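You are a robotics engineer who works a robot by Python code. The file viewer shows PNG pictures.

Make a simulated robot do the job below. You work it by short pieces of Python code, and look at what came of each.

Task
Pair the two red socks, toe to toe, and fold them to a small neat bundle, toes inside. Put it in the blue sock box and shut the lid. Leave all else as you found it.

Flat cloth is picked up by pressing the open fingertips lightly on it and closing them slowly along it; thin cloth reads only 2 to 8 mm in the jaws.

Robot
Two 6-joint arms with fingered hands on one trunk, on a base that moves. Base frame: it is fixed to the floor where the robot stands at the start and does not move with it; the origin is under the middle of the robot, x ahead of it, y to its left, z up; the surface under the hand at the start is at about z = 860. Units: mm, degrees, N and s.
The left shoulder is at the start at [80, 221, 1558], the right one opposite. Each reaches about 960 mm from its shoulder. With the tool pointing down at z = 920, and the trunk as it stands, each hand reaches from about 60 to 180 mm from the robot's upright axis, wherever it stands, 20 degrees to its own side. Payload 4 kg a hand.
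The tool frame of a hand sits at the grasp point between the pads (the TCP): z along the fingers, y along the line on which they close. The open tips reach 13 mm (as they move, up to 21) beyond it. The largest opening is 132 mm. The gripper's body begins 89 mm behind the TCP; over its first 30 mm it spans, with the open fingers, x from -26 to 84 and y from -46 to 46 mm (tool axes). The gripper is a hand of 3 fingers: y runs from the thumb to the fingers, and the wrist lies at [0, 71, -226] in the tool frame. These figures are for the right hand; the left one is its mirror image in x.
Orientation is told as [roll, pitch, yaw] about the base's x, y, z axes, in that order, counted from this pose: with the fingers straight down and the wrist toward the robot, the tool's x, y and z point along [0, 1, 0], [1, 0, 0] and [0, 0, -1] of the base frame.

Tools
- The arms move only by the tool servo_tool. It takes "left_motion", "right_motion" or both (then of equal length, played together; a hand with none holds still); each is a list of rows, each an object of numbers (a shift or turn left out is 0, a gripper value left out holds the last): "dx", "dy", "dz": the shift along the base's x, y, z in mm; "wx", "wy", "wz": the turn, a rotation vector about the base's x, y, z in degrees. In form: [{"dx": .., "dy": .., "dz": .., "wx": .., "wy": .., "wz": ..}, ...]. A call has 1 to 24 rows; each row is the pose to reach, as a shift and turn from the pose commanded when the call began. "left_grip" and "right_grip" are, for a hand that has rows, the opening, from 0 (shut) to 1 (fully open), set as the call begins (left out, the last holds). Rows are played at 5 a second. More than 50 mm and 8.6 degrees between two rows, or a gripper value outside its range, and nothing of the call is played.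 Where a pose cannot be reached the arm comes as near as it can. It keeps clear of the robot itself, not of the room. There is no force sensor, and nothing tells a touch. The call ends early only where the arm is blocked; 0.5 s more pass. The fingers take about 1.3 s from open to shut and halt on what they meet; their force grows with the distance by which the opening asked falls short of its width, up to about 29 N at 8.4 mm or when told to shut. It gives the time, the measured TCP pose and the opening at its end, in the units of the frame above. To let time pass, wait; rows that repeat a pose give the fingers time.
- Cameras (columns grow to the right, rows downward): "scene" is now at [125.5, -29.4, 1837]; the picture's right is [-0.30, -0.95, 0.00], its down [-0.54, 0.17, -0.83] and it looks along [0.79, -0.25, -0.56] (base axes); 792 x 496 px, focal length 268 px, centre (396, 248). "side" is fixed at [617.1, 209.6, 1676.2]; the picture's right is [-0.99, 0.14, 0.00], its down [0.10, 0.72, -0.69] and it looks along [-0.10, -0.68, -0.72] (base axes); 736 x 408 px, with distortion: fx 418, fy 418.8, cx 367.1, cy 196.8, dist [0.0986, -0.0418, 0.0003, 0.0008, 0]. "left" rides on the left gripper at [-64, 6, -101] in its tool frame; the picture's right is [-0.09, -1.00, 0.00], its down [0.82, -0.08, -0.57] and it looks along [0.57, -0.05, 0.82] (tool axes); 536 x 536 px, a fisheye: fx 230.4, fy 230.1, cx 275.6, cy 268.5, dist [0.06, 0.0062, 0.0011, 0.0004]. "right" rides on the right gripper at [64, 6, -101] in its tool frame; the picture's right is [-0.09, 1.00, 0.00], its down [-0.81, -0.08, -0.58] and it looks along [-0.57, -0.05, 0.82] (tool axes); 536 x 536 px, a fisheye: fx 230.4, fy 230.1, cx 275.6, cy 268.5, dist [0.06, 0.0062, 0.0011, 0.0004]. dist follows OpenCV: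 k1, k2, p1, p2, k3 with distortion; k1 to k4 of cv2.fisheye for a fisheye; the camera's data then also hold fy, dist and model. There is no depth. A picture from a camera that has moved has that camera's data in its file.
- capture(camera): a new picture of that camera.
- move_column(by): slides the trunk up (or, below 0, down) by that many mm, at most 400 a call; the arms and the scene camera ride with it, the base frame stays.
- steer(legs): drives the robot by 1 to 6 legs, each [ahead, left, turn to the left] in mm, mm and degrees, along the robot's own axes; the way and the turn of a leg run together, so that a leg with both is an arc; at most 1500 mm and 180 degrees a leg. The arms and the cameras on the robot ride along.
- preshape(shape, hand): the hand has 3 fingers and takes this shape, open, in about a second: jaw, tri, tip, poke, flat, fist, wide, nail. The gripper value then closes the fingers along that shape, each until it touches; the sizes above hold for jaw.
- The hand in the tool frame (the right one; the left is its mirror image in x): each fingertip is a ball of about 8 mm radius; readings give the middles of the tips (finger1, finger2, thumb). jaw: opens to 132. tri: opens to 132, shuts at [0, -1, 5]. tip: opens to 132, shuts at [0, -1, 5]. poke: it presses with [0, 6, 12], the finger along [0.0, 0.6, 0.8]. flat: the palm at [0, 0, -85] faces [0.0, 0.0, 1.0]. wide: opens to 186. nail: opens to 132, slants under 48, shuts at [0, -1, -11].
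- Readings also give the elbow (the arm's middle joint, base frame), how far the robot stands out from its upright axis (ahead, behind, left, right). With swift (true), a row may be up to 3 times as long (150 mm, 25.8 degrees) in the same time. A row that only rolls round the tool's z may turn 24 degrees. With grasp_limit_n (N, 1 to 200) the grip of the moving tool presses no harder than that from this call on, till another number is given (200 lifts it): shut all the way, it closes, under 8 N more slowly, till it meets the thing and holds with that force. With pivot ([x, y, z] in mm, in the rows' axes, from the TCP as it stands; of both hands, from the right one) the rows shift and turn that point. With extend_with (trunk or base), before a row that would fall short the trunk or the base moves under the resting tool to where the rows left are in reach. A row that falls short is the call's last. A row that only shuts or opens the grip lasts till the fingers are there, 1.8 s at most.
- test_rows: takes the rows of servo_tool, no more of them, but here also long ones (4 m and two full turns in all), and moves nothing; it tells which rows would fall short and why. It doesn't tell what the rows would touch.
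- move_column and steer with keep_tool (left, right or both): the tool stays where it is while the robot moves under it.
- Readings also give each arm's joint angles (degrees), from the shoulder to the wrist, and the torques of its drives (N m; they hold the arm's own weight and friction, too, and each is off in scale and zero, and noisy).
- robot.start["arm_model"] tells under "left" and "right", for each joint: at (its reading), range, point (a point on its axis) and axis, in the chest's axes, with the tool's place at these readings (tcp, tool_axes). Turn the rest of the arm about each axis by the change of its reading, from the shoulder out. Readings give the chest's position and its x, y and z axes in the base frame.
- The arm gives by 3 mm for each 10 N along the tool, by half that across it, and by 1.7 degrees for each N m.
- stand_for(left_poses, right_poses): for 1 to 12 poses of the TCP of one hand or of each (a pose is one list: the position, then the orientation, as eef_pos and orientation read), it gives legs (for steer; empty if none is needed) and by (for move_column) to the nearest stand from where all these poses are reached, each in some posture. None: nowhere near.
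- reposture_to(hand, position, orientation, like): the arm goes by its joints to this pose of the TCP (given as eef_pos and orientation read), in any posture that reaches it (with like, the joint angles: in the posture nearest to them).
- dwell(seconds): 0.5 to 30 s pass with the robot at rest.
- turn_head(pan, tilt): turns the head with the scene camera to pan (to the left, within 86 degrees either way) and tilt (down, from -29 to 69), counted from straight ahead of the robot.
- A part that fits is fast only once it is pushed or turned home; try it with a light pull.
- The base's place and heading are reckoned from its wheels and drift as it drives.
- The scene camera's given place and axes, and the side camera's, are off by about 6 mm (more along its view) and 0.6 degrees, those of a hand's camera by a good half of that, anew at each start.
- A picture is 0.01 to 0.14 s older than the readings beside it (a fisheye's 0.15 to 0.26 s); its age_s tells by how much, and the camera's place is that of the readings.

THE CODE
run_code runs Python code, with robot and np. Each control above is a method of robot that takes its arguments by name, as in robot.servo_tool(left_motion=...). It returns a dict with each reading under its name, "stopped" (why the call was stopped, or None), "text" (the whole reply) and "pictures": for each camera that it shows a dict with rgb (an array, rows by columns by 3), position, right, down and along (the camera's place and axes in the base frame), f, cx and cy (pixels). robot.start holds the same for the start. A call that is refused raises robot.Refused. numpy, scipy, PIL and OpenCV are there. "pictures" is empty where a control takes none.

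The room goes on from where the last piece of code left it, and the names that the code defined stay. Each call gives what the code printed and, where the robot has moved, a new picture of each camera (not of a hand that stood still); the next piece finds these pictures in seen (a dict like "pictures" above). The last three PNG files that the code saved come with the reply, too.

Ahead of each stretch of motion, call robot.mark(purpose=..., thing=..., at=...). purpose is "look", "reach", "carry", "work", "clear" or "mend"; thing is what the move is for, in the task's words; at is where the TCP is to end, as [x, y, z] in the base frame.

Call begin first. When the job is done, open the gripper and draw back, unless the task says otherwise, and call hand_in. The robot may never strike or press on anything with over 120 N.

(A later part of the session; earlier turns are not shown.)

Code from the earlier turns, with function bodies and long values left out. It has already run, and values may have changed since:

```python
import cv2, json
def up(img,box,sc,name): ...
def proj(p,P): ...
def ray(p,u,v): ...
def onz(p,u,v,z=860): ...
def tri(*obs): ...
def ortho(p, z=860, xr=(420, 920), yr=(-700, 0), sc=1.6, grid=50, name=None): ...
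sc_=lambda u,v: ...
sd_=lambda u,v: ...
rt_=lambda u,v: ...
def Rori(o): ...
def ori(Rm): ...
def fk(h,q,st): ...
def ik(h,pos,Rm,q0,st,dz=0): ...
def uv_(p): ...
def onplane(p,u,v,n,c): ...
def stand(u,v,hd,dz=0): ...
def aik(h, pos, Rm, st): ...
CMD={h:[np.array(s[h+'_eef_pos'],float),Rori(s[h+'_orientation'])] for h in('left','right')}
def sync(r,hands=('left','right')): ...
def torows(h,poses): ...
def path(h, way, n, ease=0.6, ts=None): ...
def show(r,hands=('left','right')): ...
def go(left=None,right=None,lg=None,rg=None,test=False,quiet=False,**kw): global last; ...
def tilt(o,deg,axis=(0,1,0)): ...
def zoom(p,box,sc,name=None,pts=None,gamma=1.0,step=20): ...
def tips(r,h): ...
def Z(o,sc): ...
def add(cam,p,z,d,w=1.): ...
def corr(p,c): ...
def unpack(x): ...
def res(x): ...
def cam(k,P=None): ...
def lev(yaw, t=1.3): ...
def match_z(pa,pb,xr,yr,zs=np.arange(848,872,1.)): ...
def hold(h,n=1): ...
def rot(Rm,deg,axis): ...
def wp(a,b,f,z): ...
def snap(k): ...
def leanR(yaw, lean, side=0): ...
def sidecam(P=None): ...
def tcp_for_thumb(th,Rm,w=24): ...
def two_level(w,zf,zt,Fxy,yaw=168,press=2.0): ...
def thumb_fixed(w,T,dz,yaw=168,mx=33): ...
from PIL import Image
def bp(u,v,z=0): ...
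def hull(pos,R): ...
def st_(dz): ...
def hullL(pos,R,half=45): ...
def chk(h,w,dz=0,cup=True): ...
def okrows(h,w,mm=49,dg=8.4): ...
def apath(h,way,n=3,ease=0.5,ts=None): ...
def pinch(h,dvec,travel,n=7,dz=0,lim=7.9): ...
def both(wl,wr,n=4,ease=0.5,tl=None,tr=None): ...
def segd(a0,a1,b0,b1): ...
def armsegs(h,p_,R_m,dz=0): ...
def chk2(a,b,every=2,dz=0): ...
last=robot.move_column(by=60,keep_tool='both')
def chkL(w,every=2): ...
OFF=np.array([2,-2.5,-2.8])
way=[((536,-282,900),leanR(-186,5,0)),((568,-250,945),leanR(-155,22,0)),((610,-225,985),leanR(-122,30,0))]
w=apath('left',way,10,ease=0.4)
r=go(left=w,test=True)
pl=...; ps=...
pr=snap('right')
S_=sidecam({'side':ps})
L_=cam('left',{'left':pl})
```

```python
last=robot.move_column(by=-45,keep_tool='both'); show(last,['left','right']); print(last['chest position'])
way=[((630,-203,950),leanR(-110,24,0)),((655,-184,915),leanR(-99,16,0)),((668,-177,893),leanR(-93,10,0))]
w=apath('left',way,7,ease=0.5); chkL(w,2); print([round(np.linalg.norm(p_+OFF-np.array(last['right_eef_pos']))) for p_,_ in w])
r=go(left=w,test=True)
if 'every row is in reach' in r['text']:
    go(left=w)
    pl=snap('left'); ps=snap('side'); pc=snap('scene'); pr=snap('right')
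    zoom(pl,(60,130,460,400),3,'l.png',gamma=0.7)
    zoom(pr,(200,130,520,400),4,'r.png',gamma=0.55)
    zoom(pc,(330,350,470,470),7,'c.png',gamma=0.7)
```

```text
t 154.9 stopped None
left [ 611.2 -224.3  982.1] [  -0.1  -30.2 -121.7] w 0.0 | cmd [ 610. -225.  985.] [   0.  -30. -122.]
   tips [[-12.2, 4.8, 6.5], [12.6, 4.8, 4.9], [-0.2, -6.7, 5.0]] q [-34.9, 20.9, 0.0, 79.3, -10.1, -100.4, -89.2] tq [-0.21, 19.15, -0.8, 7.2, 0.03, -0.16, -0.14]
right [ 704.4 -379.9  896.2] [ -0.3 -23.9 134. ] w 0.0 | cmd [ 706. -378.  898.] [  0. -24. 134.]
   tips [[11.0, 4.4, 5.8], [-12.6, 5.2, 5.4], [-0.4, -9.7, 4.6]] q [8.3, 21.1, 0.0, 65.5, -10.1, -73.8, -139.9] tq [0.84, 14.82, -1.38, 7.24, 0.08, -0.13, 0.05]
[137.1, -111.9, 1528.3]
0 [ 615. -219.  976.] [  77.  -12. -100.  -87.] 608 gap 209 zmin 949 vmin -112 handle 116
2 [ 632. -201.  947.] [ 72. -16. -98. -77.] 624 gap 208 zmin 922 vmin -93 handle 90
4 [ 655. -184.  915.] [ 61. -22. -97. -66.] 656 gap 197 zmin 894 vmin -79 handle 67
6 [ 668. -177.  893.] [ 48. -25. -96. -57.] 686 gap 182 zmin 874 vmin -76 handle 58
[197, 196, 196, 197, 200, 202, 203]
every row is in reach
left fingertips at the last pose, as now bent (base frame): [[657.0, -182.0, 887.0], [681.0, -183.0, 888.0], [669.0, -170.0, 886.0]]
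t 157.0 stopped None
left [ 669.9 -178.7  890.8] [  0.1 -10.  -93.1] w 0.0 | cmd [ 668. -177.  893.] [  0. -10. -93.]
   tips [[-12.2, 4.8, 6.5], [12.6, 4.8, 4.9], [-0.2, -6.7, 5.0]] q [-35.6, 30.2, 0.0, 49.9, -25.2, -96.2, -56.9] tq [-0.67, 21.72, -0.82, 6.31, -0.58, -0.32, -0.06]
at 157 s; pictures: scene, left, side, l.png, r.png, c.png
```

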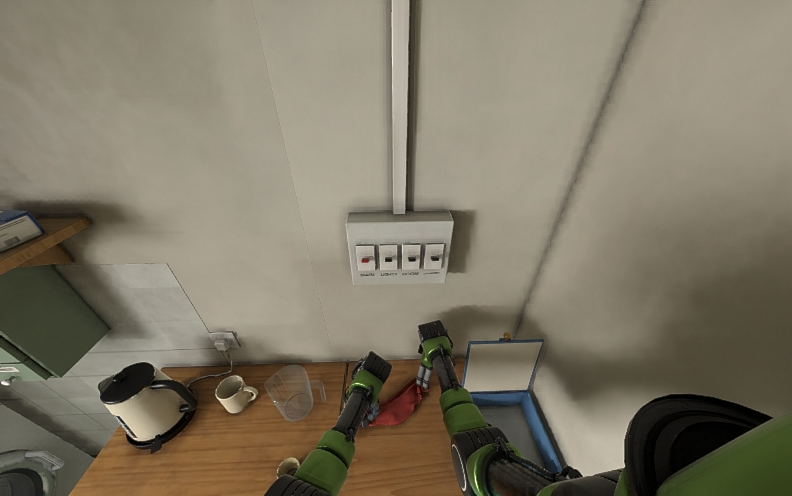

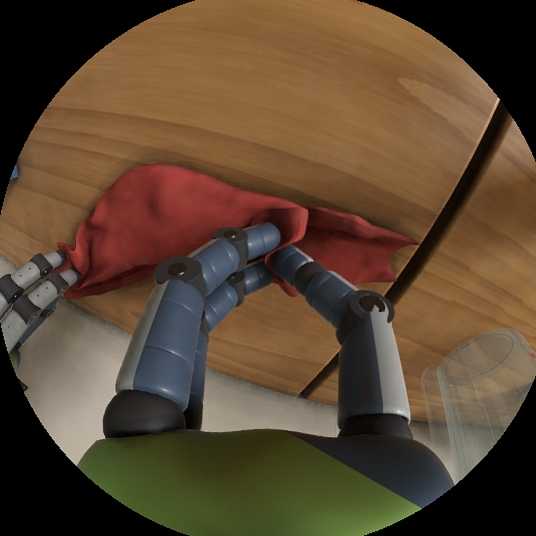

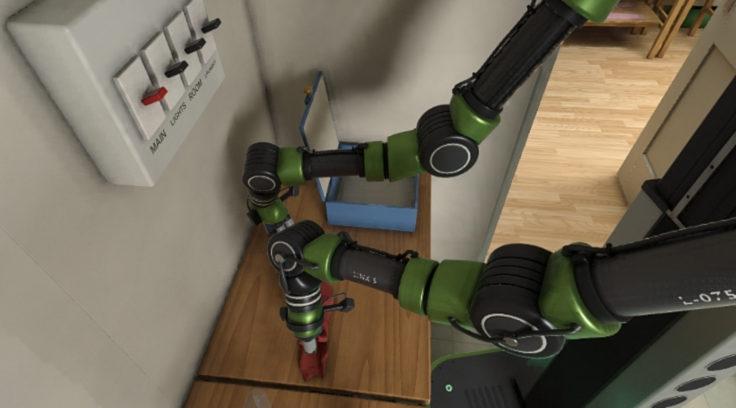

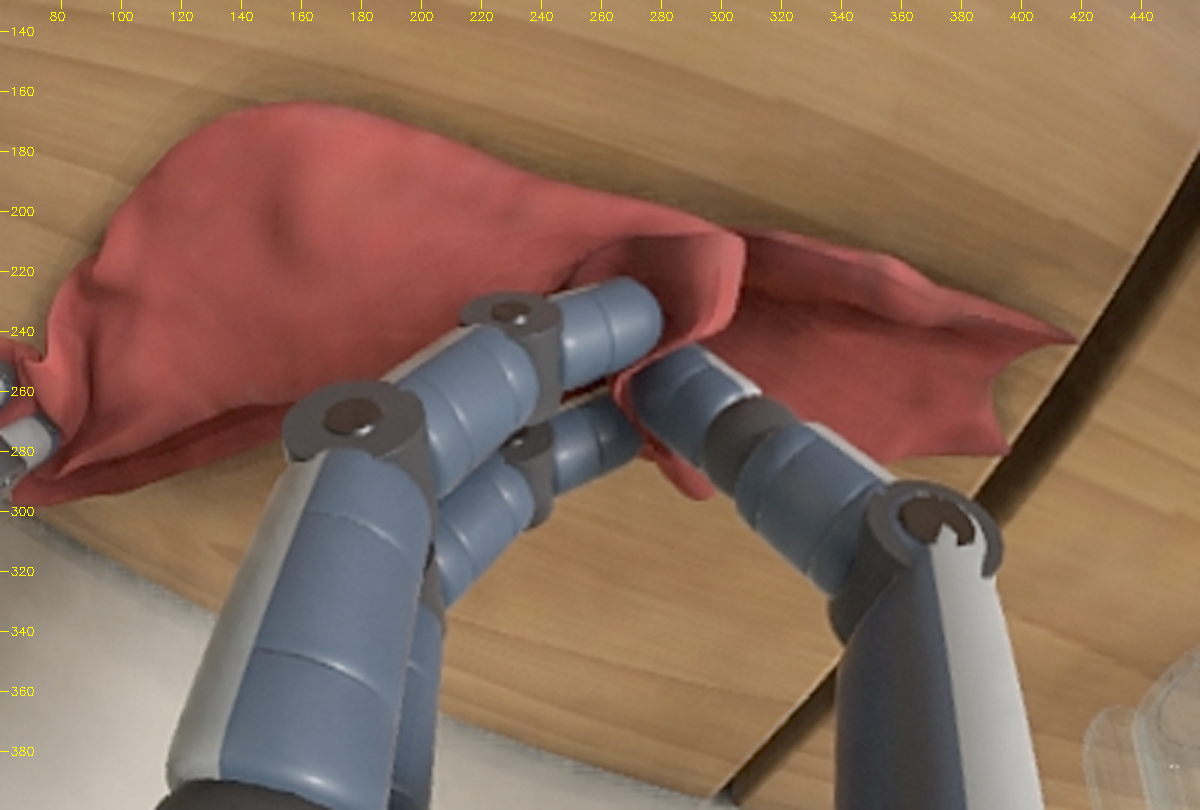

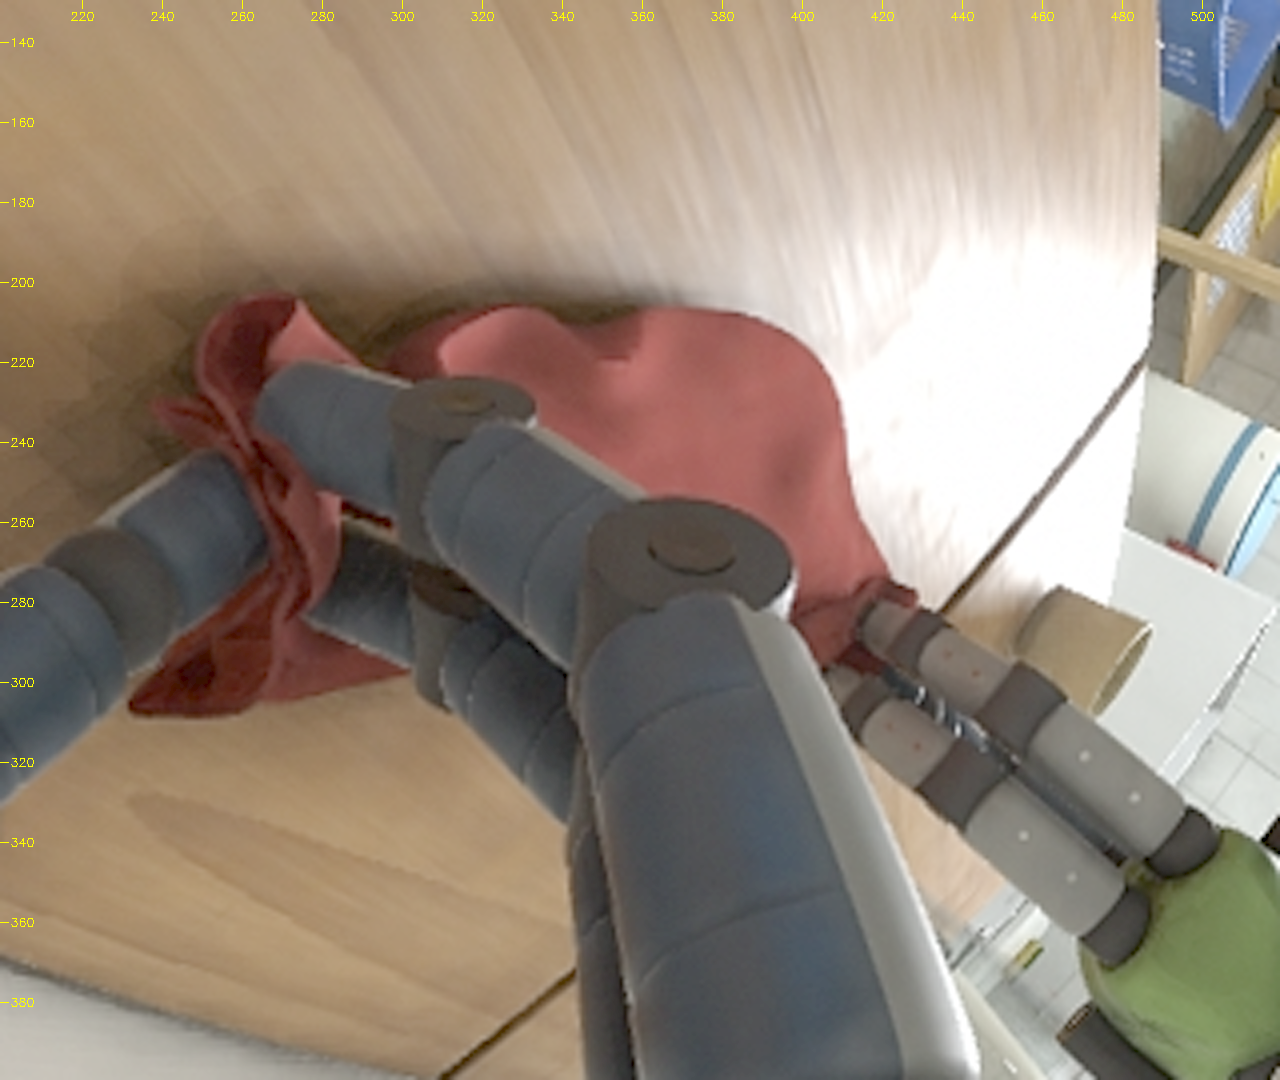

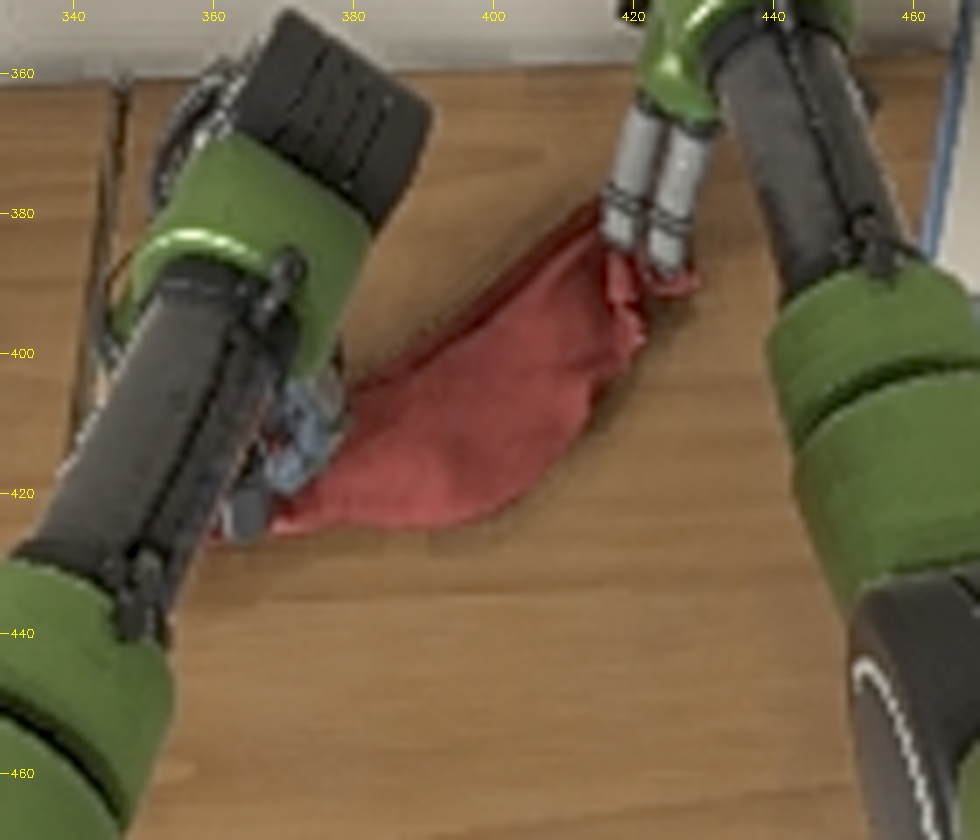

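```python
robot.mark(purpose='work',thing='second red sock, smoothing its toe onto the other toe',at=[669,-85,880])
way=[((668,-174,889),leanR(-96,2,0)),((668,-164,883),leanR(-96,0,0)),((668,-125,881),leanR(-94,-1,0)),((669,-80,879.5),leanR(-92,-1,0)),((668,-82,905),leanR(-92,3,0))]
w=apath('left',way,16,ease=0.1,ts=[0,.2,.32,.56,.84,1]); chkL(w,2)
r=go(left=w,test=True)
if 'every row is in reach' in r['text']:
    go(left=w,lg=46/132,grasp_limit_n=200)
    pl=snap('left'); pc=snap('scene'); L_=cam('left',{'left':pl})
    zoom(pl,(0,130,400,400),3,'l.png',gamma=0.7)
    ortho(L_,z=872,xr=(580,760),yr=(-300,-60),sc=5,name='o.png')
```

```text
0 [ 668. -177.  893.] [ 46. -27. -96. -57.] 691 gap 174 zmin 875 vmin -77 handle 58
2 [ 668. -175.  890.] [ 39. -31. -95. -56.] 701 gap 158 zmin 875 vmin -78 handle 56
4 [ 668. -166.  883.] [ 35. -33. -95. -55.] 706 gap 158 zmin 870 vmin -71 handle 52
6 [ 668. -147.  882.] [ 39. -34. -96. -56.] 701 gap 174 zmin 868 vmin -54 handle 47
8 [ 668. -124.  881.] [ 44. -35. -98. -57.] 693 gap 194 zmin 867 vmin -32 handle 50
10 [668. -98. 880.] [ 49. -35. -98. -60.] 683 gap 220 zmin 866 vmin -7 handle 64
12 [669. -80. 880.] [ 52. -36. -99. -61.] 678 gap 237 zmin 866 vmin 10 handle 77
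14 [669. -81. 892.] [  58.  -34. -100.  -64.] 664 gap 245 zmin 878 vmin 11 handle 79
15 [668. -82. 905.] [  62.  -33. -102.  -65.] 654 gap 248 zmin 890 vmin 11 handle 79
every row is in reach
left fingertips at the last pose, as now bent (base frame): [[657.0, -86.0, 898.0], [681.0, -87.0, 899.0], [669.0, -75.0, 899.0]]
t 160.8 stopped None
left [667.8 -81.9 903.5] [  0.   -3.  -91.9] w 46.4 | cmd [668. -82. 905.] [  0.  -3. -92.]
   tips [[-12.4, 30.2, 4.6], [12.5, 30.9, 5.0], [0.0, -31.4, 4.3]] q [-29.5, 22.2, 0.0, 63.6, -33.3, -102.2, -65.4] tq [0.1, 18.09, -0.78, 7.06, -0.49, -0.26, -0.11]
at 161 s; pictures: scene, left, side, l.png, o.png
```

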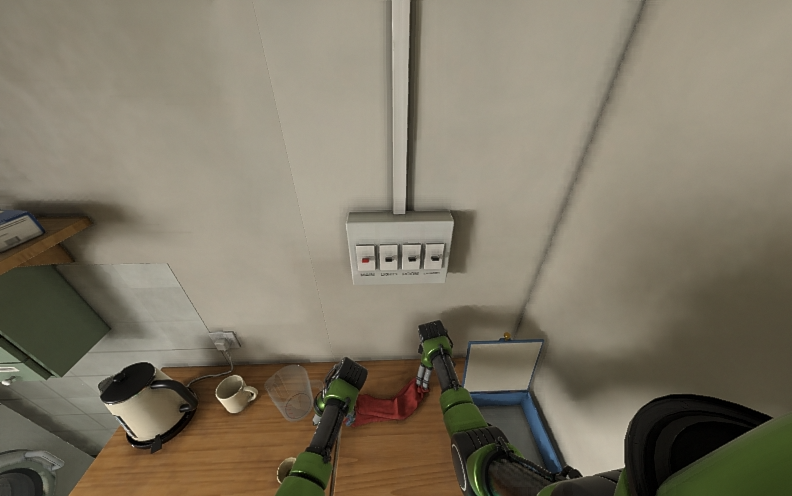

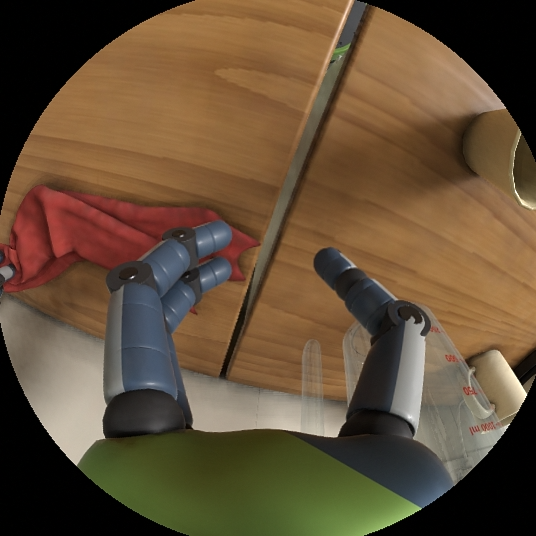

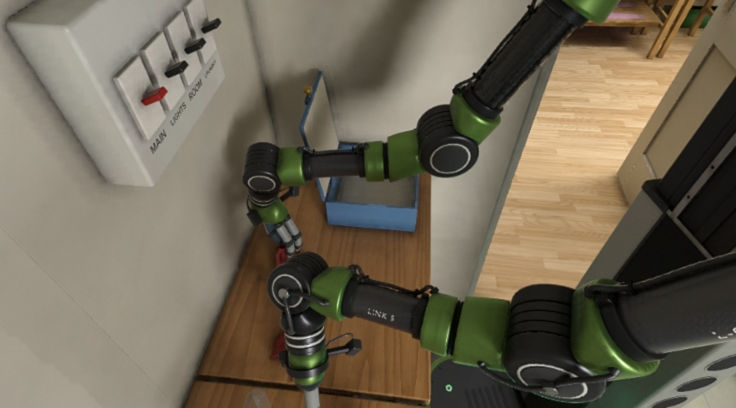

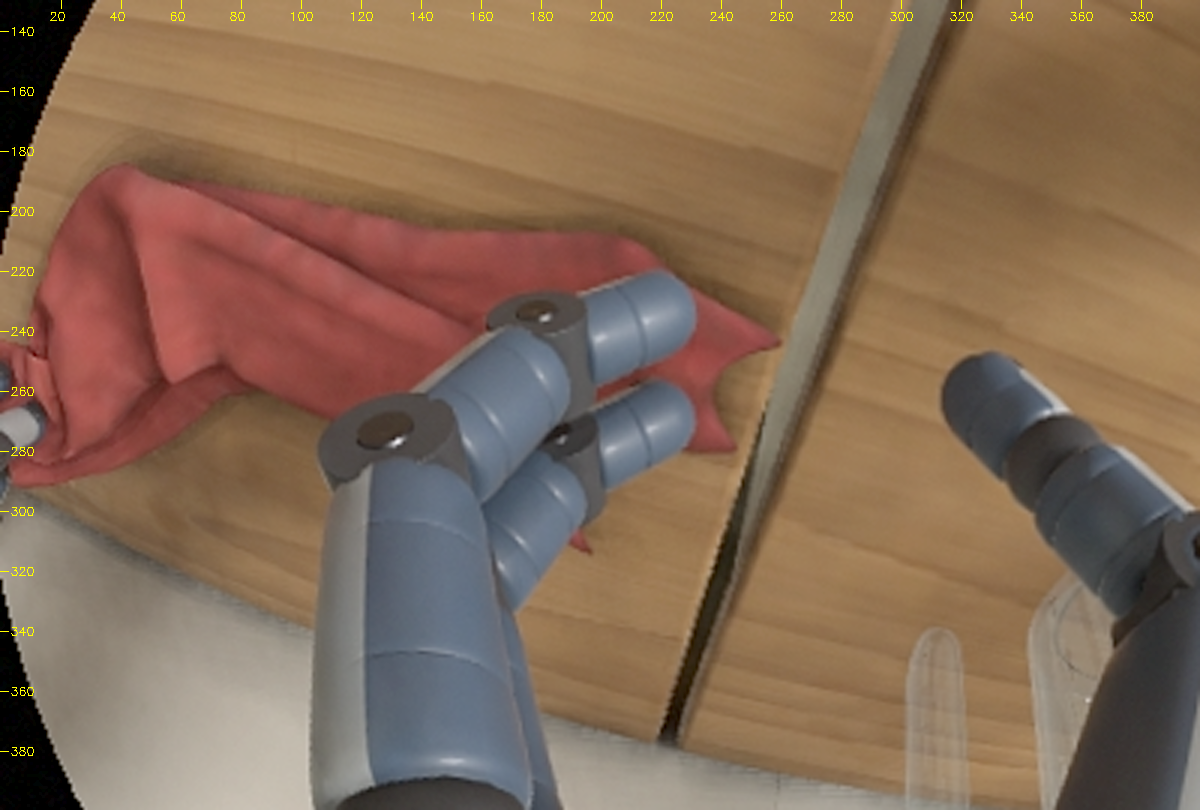

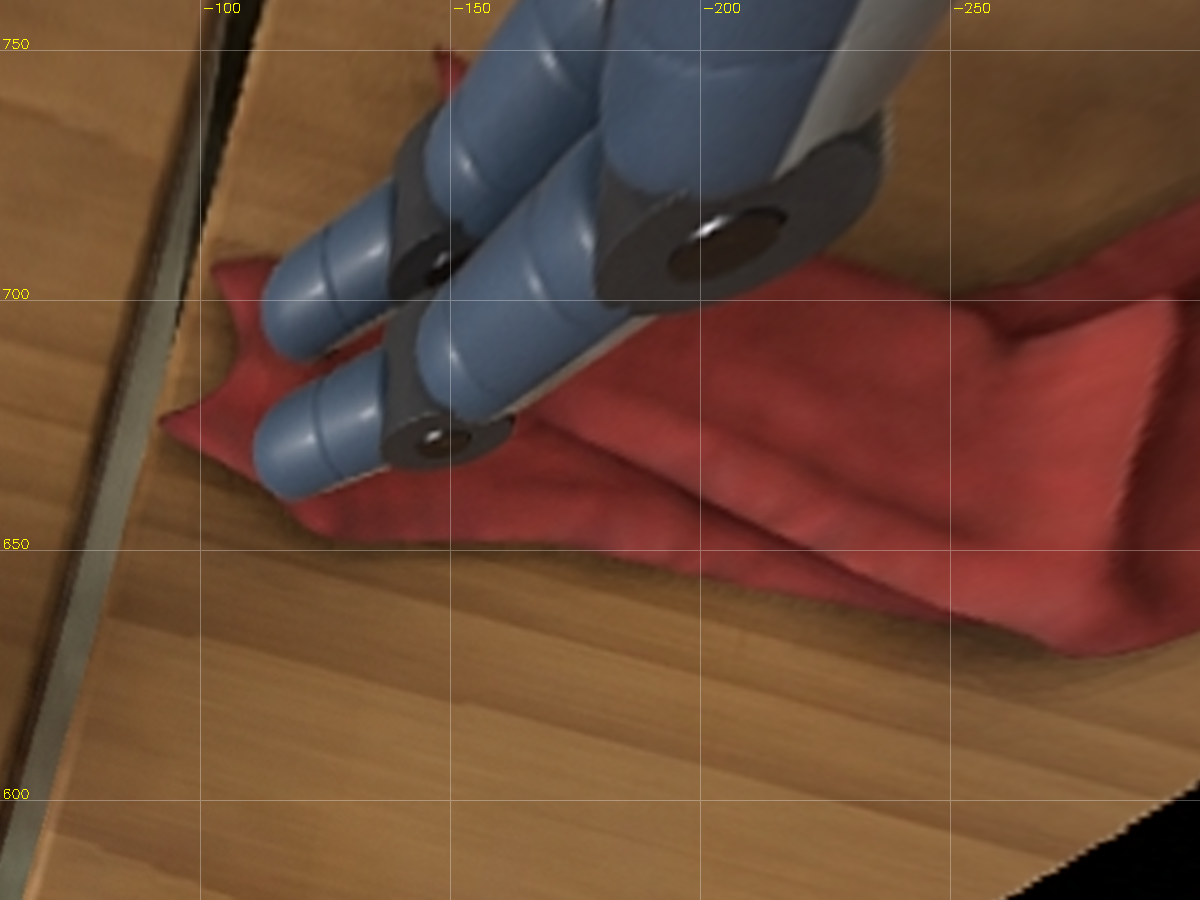

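```python
ps=snap('side'); pc=snap('scene'); pr=snap('right')
P={'side':ps,'right':pr,'scene':pc}
S_=sidecam(P); R_=cam('right',P); C_=cam('scene',P)
ortho(S_,z=868,xr=(600,790),yr=(-260,-60),sc=4,name='o.png')
ortho(C_,z=870,xr=(600,790),yr=(-420,-60),sc=3.5,name='c.png')
zoom(pr,(280,180,500,380),5,'r.png',gamma=0.55)
print(tri((L_,197,314),(S_,271,358)))
```

```text
(array([ 749.9, -145.7,  871.7]), [1.0, 1.0])
at 161 s; pictures: o.png, c.png, r.png
```

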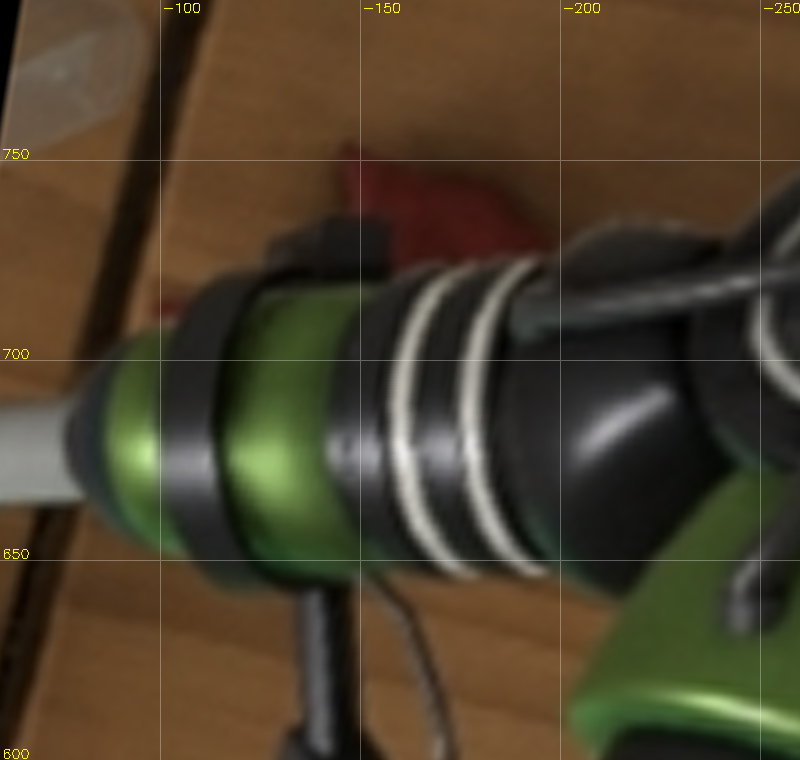

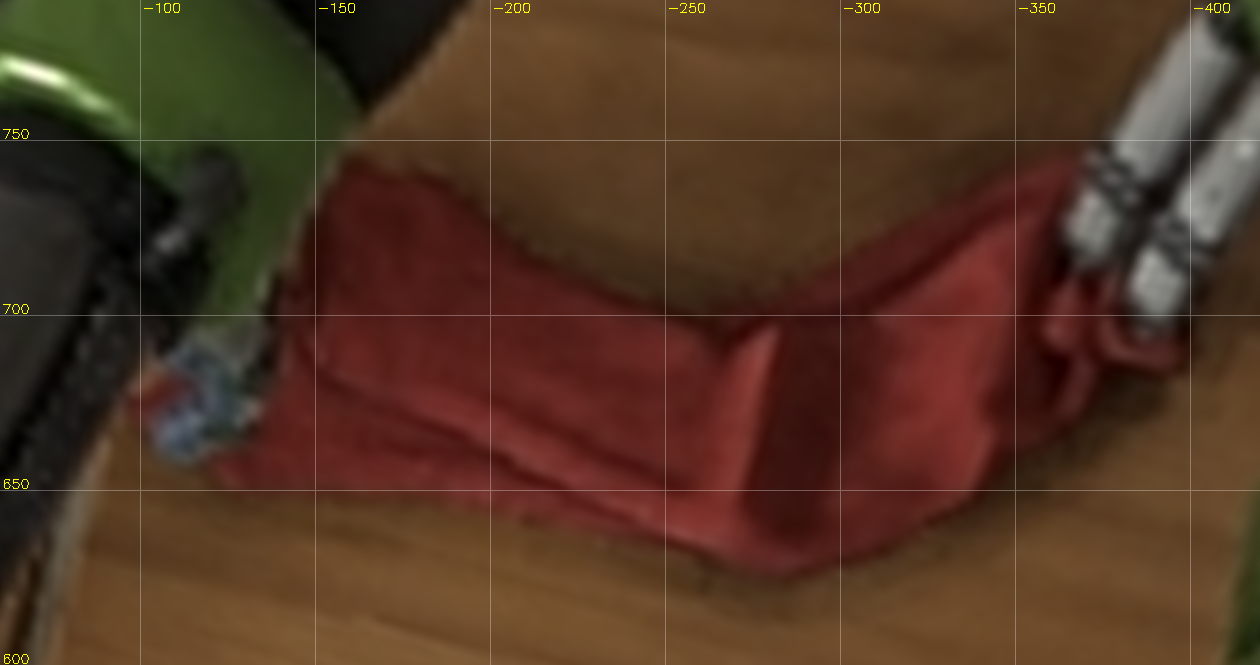

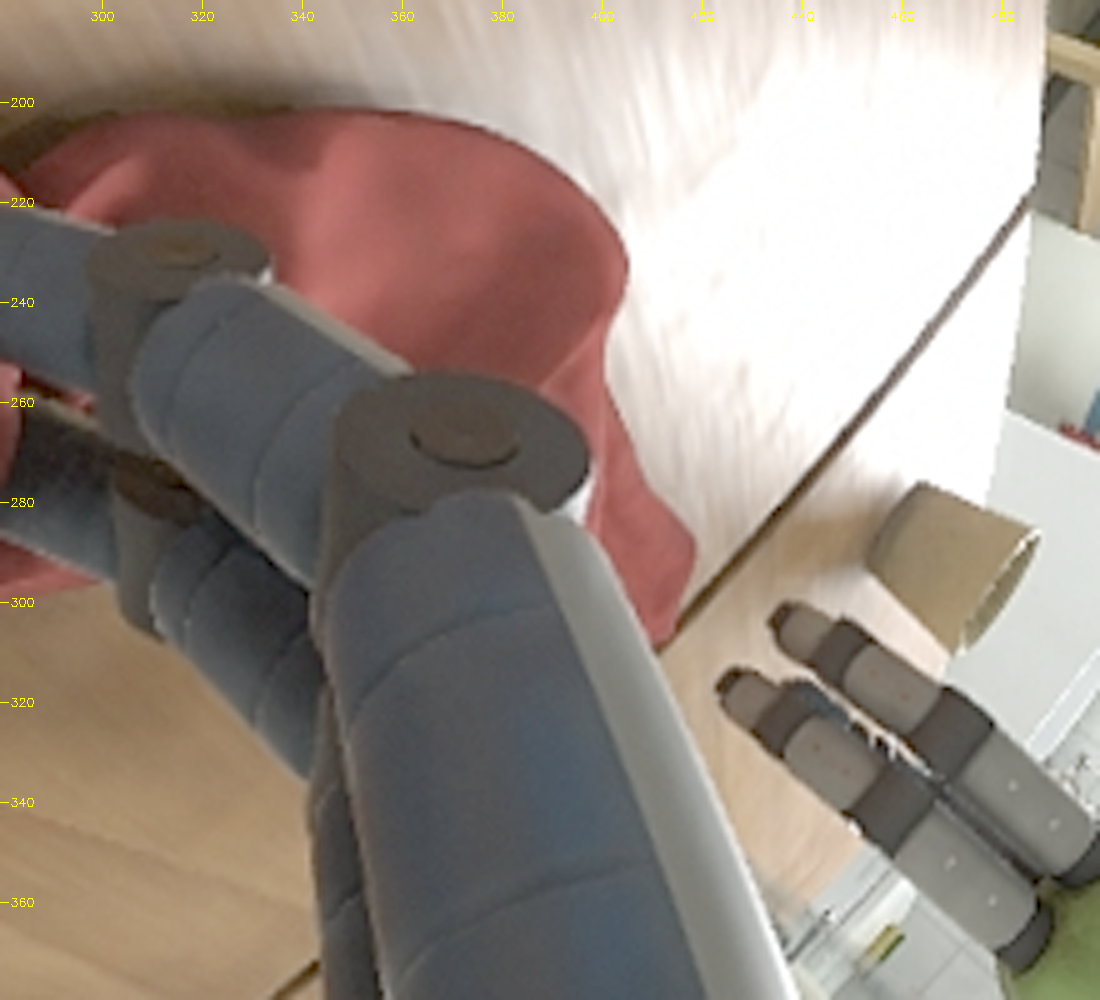

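```python
OFF=np.array([1,-1,-1.8])
def bythumb(pt,R,ty=-22.5): return np.asarray(pt,float)-R@np.array([0,ty,4.4])-OFF
R1=leanR(-100,16,-18)
way=[(bythumb((722,-140,893),leanR(-98,12,-12)),leanR(-98,12,-12)),(bythumb((738,-162,880),R1),R1),(bythumb((738,-162,870),R1),R1),(bythumb((722,-153,870),R1),R1),(bythumb((705,-144,870.5),R1),R1),(bythumb((703,-142,888),leanR(-99,13,-14)),leanR(-99,13,-14)),((686,-140,902),leanR(-96,5,0))]
w=apath('left',way,21,ease=0.0,ts=np.array([0,4,7,9,12,15,18,21])/21); print(len(w)); chkL(w,3)
r=go(left=w,test=True)
if 'every row is in reach' in r['text']:
    go(left=w,lg=29/132,grasp_limit_n=200)
    pl=snap('left'); pc=snap('scene'); L_=cam('left',{'left':pl})
    zoom(pl,(20,130,420,400),3,'l.png',gamma=0.7)
    ortho(L_,z=872,xr=(600,780),yr=(-300,-60),sc=5,name='o.png')
```

```text
21
0 [ 683. -107.  905.] [ 59. -32. -98. -63.] 660 gap 233 zmin 889 vmin -8 handle 49
3 [ 716. -160.  904.] [ 57. -30. -86. -60.] 667 gap 214 zmin 884 vmin -45 handle 16
6 [ 730. -181.  892.] [ 55. -30. -76. -58.] 672 gap 216 zmin 871 vmin -57 handle 41
9 [ 727. -179.  882.] [ 53. -30. -74. -57.] 675 gap 219 zmin 861 vmin -56 handle 39
12 [ 708. -168.  882.] [ 60. -30. -77. -58.] 658 gap 228 zmin 861 vmin -51 handle 25
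15 [ 697. -162.  886.] [ 63. -30. -80. -59.] 650 gap 227 zmin 866 vmin -49 handle 24
18 [ 695. -158.  900.] [ 59. -30. -90. -61.] 663 gap 206 zmin 882 vmin -50 handle 24
20 [ 686. -140.  902.] [ 48. -31. -96. -62.] 685 gap 200 zmin 886 vmin -39 handle 27
every row is in reach
left fingertips at the last pose, as now bent (base frame): [[672.0, -168.0, 898.0], [695.0, -172.0, 898.0], [690.0, -108.0, 894.0]]
t 165.8 stopped None
left [ 686.6 -140.4  901.8] [  0.   -5.1 -95.8] w 29.5 | cmd [ 686. -140.  902.] [  0.  -5. -96.]
   tips [[-11.7, 23.0, 5.0], [12.1, 23.1, 4.8], [-1.1, -23.7, 3.9]] q [-33.2, 30.4, 0.0, 50.6, -31.0, -97.2, -62.5] tq [0.21, 21.49, -0.68, 6.51, -0.45, -0.37, -0.09]
at 166 s; pictures: scene, left, side, l.png, o.png
```

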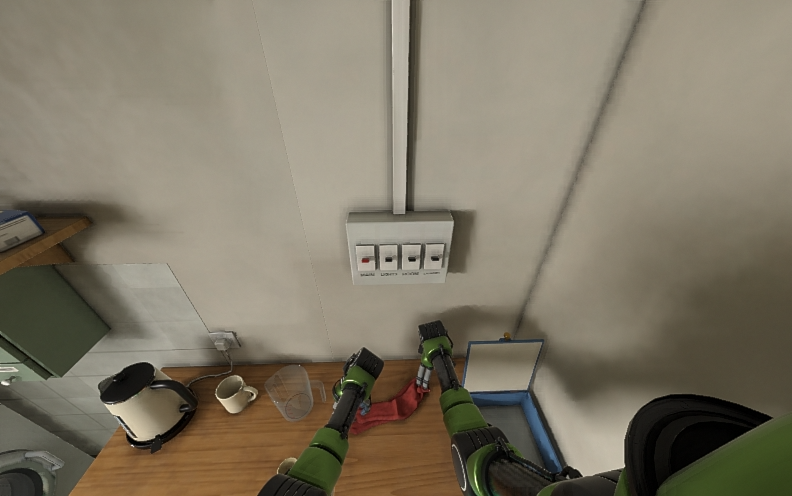

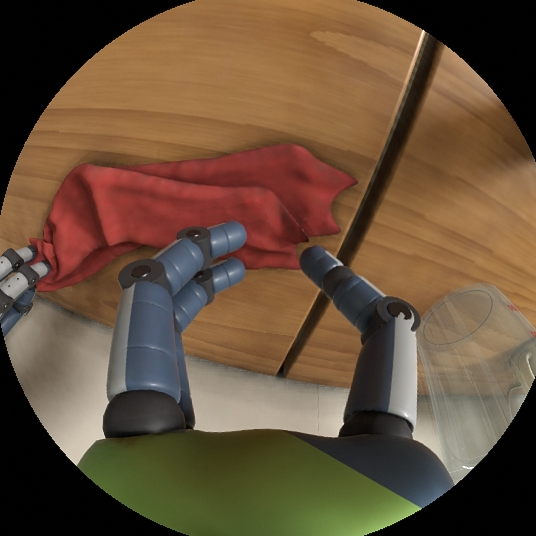

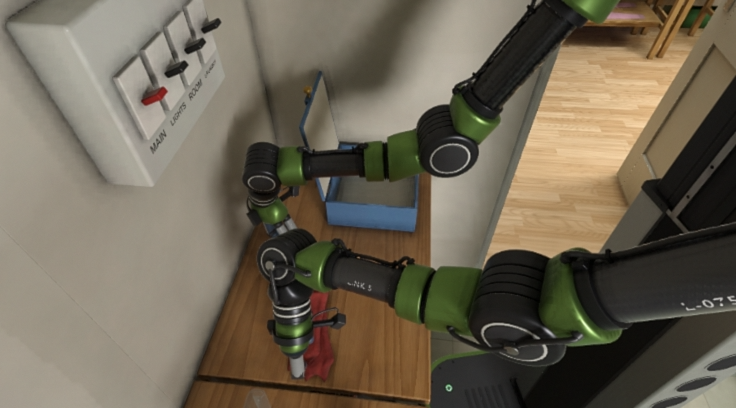

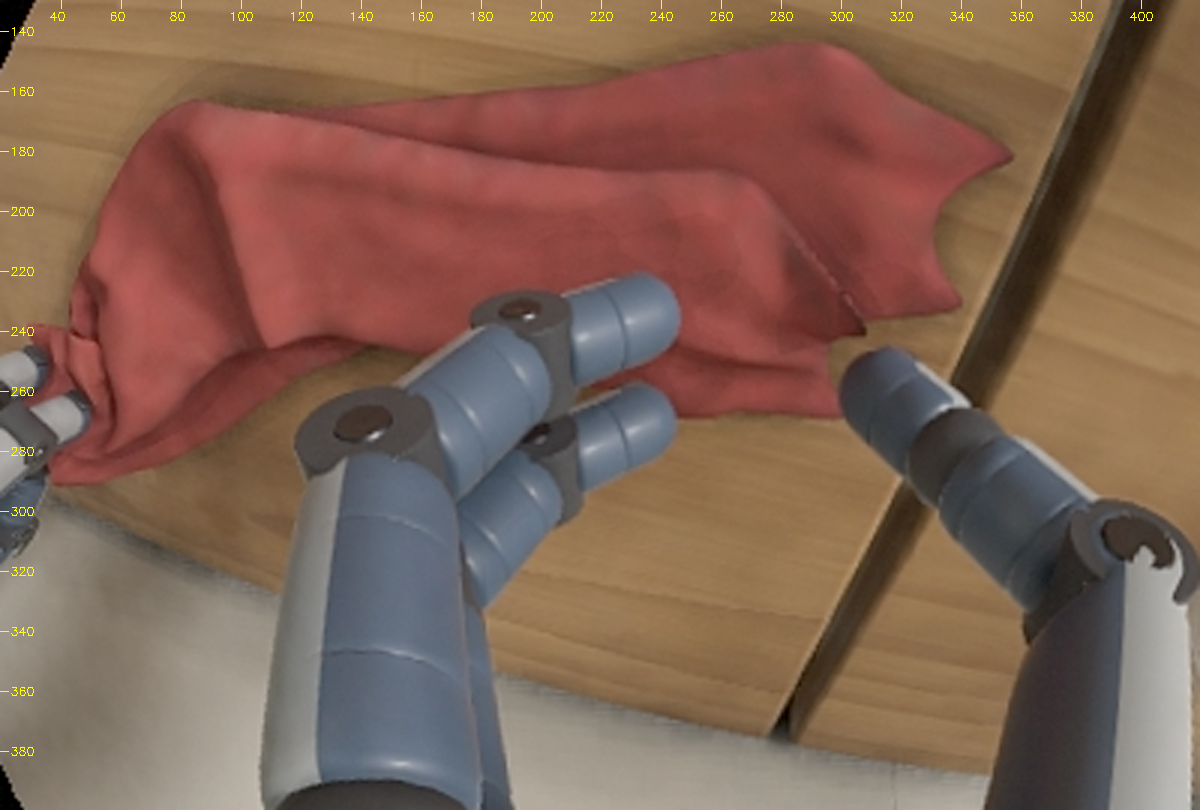

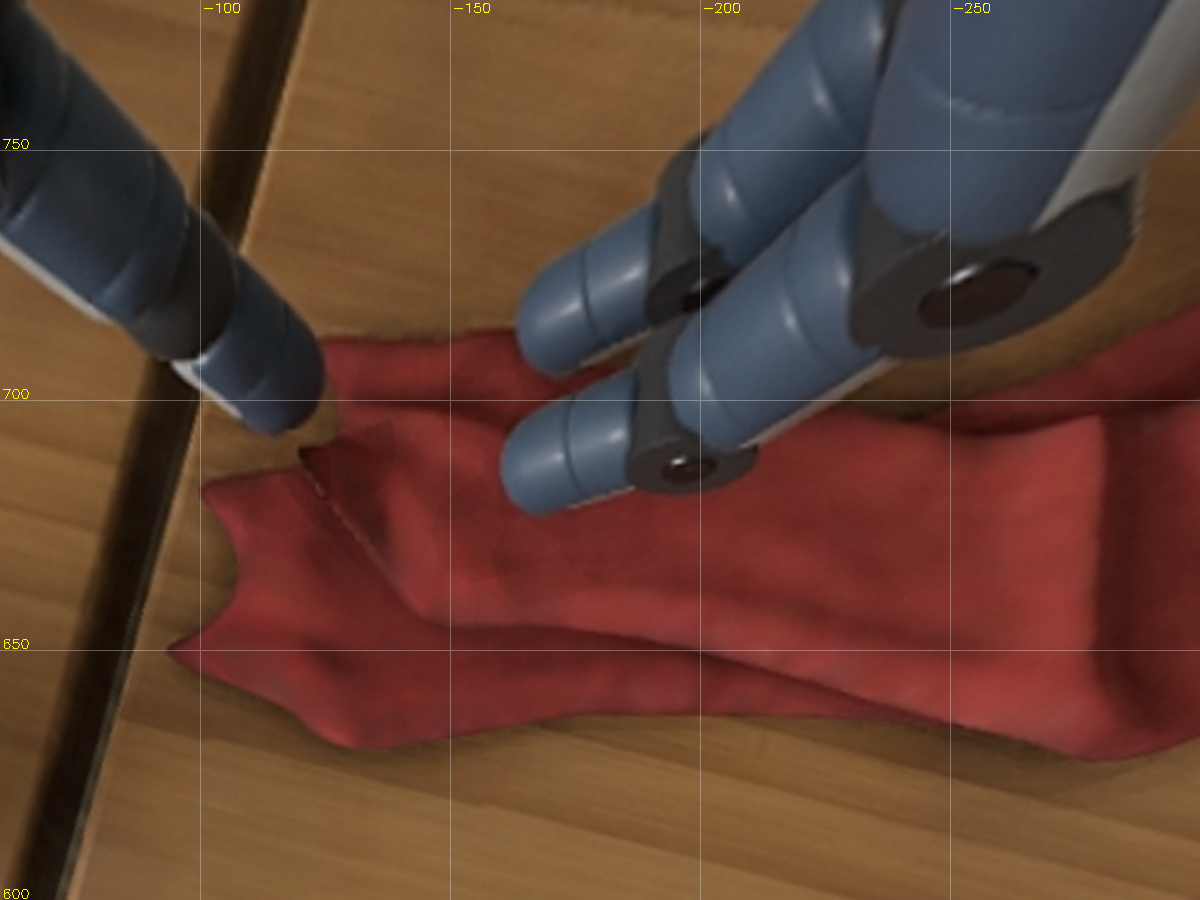

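```python
a_=zoom(P['scene'],(255,355,335,430),7); b_=zoom(pc,(255,355,335,430),7); Image.fromarray(np.hstack([a_,b_])).save('c.png')
robot.mark(purpose='reach',thing='both toes of the red socks',at=[676,-137,875])
w=apath('left',[((677,-137,890),leanR(-84,4.5,0)),((675.5,-137,874.7),leanR(-82,4.3,0))],6,ease=0.6)
r=go(left=w,test=True)
if 'every row is in reach' in r['text']:
    go(left=w); print(tips(last,'left'))
pl=snap('left'); zoom(pl,(130,130,420,340),4,'l.png',gamma=0.75);
```

```text
every row is in reach
left fingertips at the last pose, as now bent (base frame): [[668.0, -161.0, 870.0], [691.0, -158.0, 870.0], [673.0, -113.0, 867.0]]
t 167.4 stopped None
left [ 677.4 -136.9  876.4] [  0.2  -4.4 -82. ] w 30.5 | cmd [ 675.5 -137.   874.7] [  0.   -4.3 -82. ]
   tips [[-12.2, 22.2, 5.3], [12.1, 23.1, 4.8], [-1.1, -23.7, 3.9]] q [-33.0, 33.4, 0.0, 40.9, -26.7, -98.2, -47.6] tq [-1.12, 17.25, -0.68, 3.47, 0.54, 0.16, -0.13]
[[ 668.5 -160.9  872.8]
 [ 692.7 -158.4  873.4]
 [ 673.1 -113.9  870.7]]
at 167 s; pictures: scene, left, side, c.png, l.png
```

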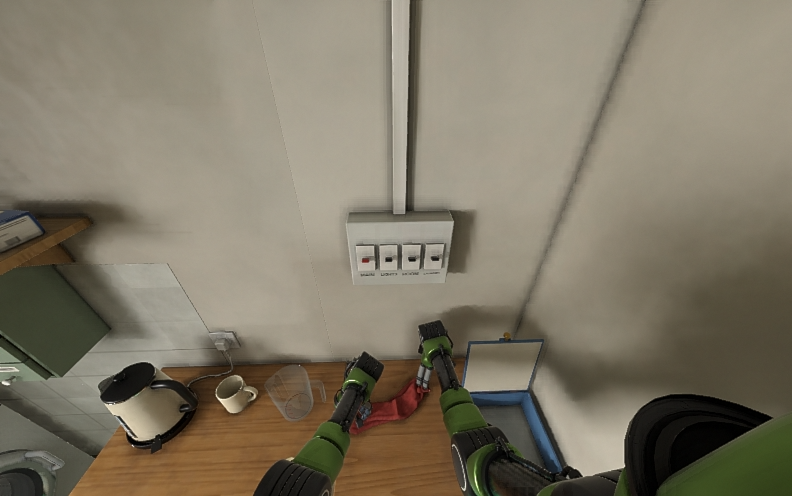

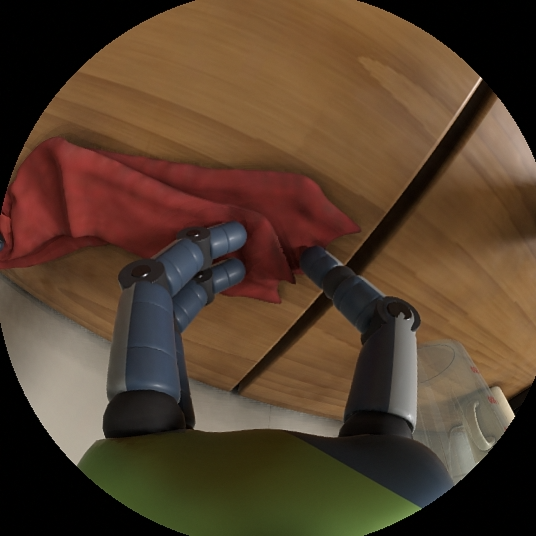

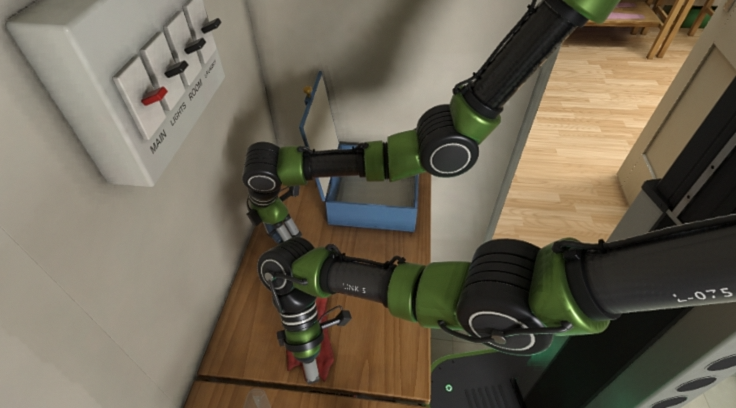

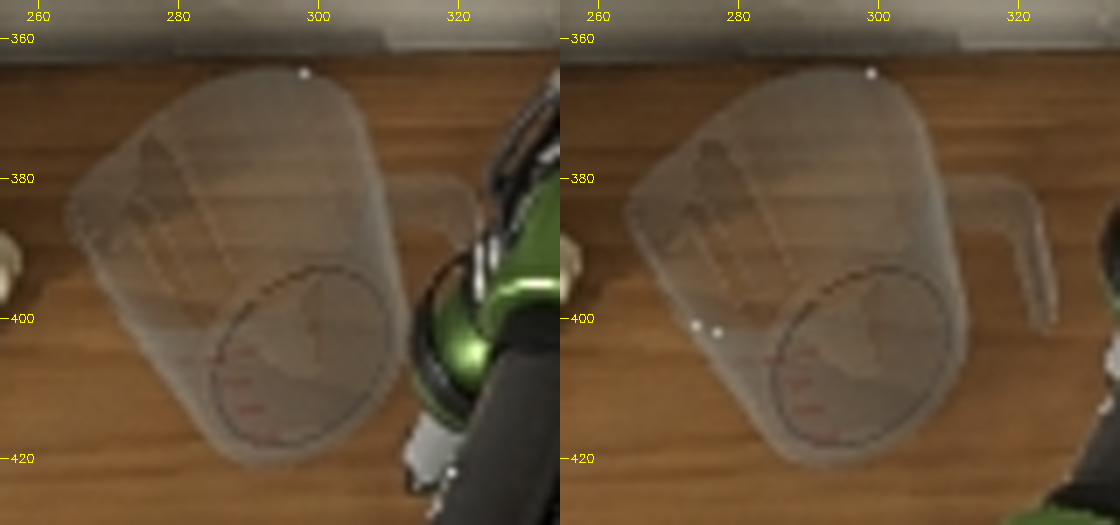

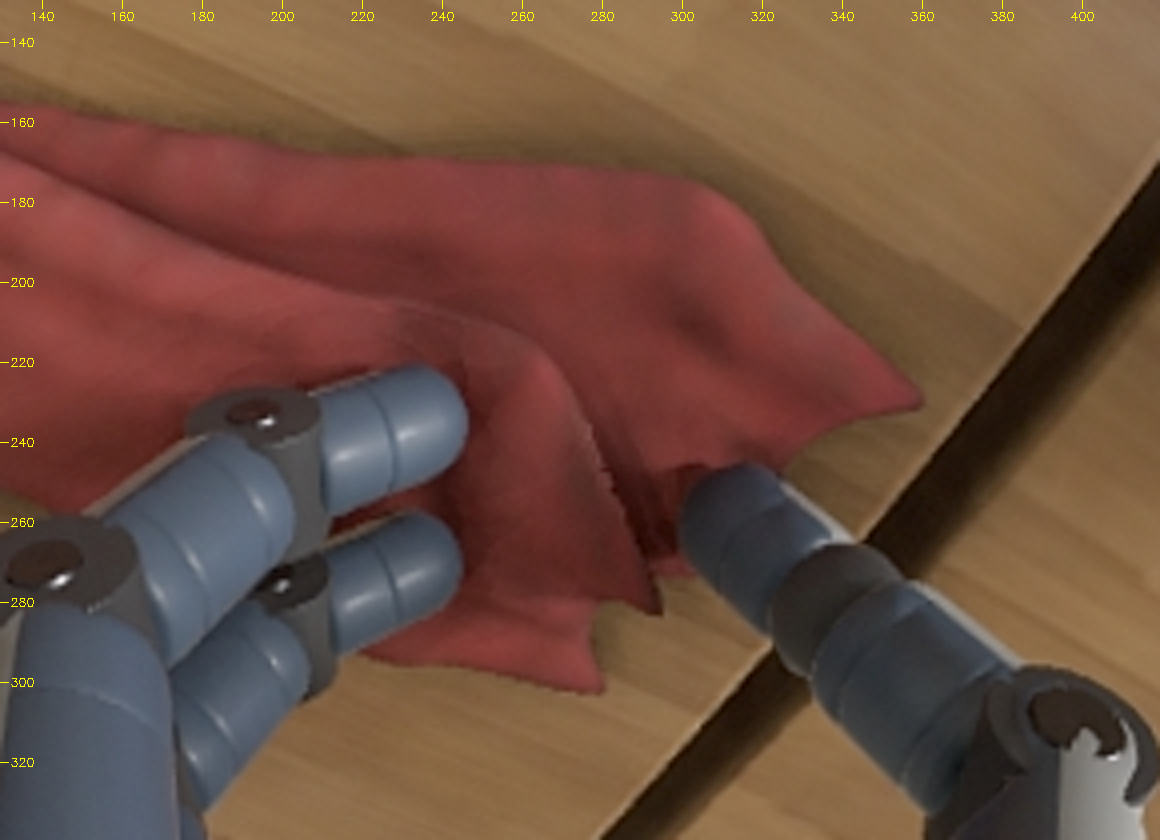

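```python
yaw=-82; d_=np.array([np.cos(np.radians(yaw)),np.sin(np.radians(yaw)),0])
p0,R0=CMD['left']
rows=[(p0+d_*12*min(1,(i+1)/6)+np.array([0,0,-0.9]),R0) for i in range(8)]
go(left=rows,lg=0,grasp_limit_n=7.9); print(tips(last,'left'))
pl=snap('left'); zoom(pl,(130,130,420,340),4,'l.png',gamma=0.75);
```

```text
t 169.5 stopped None
left [ 679.4 -150.3  876.1] [  0.   -4.7 -82. ] w 0.3 | cmd [ 677.2 -148.9  873.8] [  0.   -4.3 -82. ]
   tips [[-12.6, 4.9, 4.6], [11.4, 5.7, 5.7], [-0.1, -9.9, 3.9]] q [-33.8, 35.8, 0.0, 36.9, -25.8, -96.8, -46.0] tq [0.64, 14.34, -0.72, 2.33, -0.27, -0.08, -0.09]
[[ 667.7 -157.3  871.9]
 [ 691.5 -154.8  870.9]
 [ 678.  -140.9  871.4]]
at 170 s; pictures: scene, left, side, l.png
```

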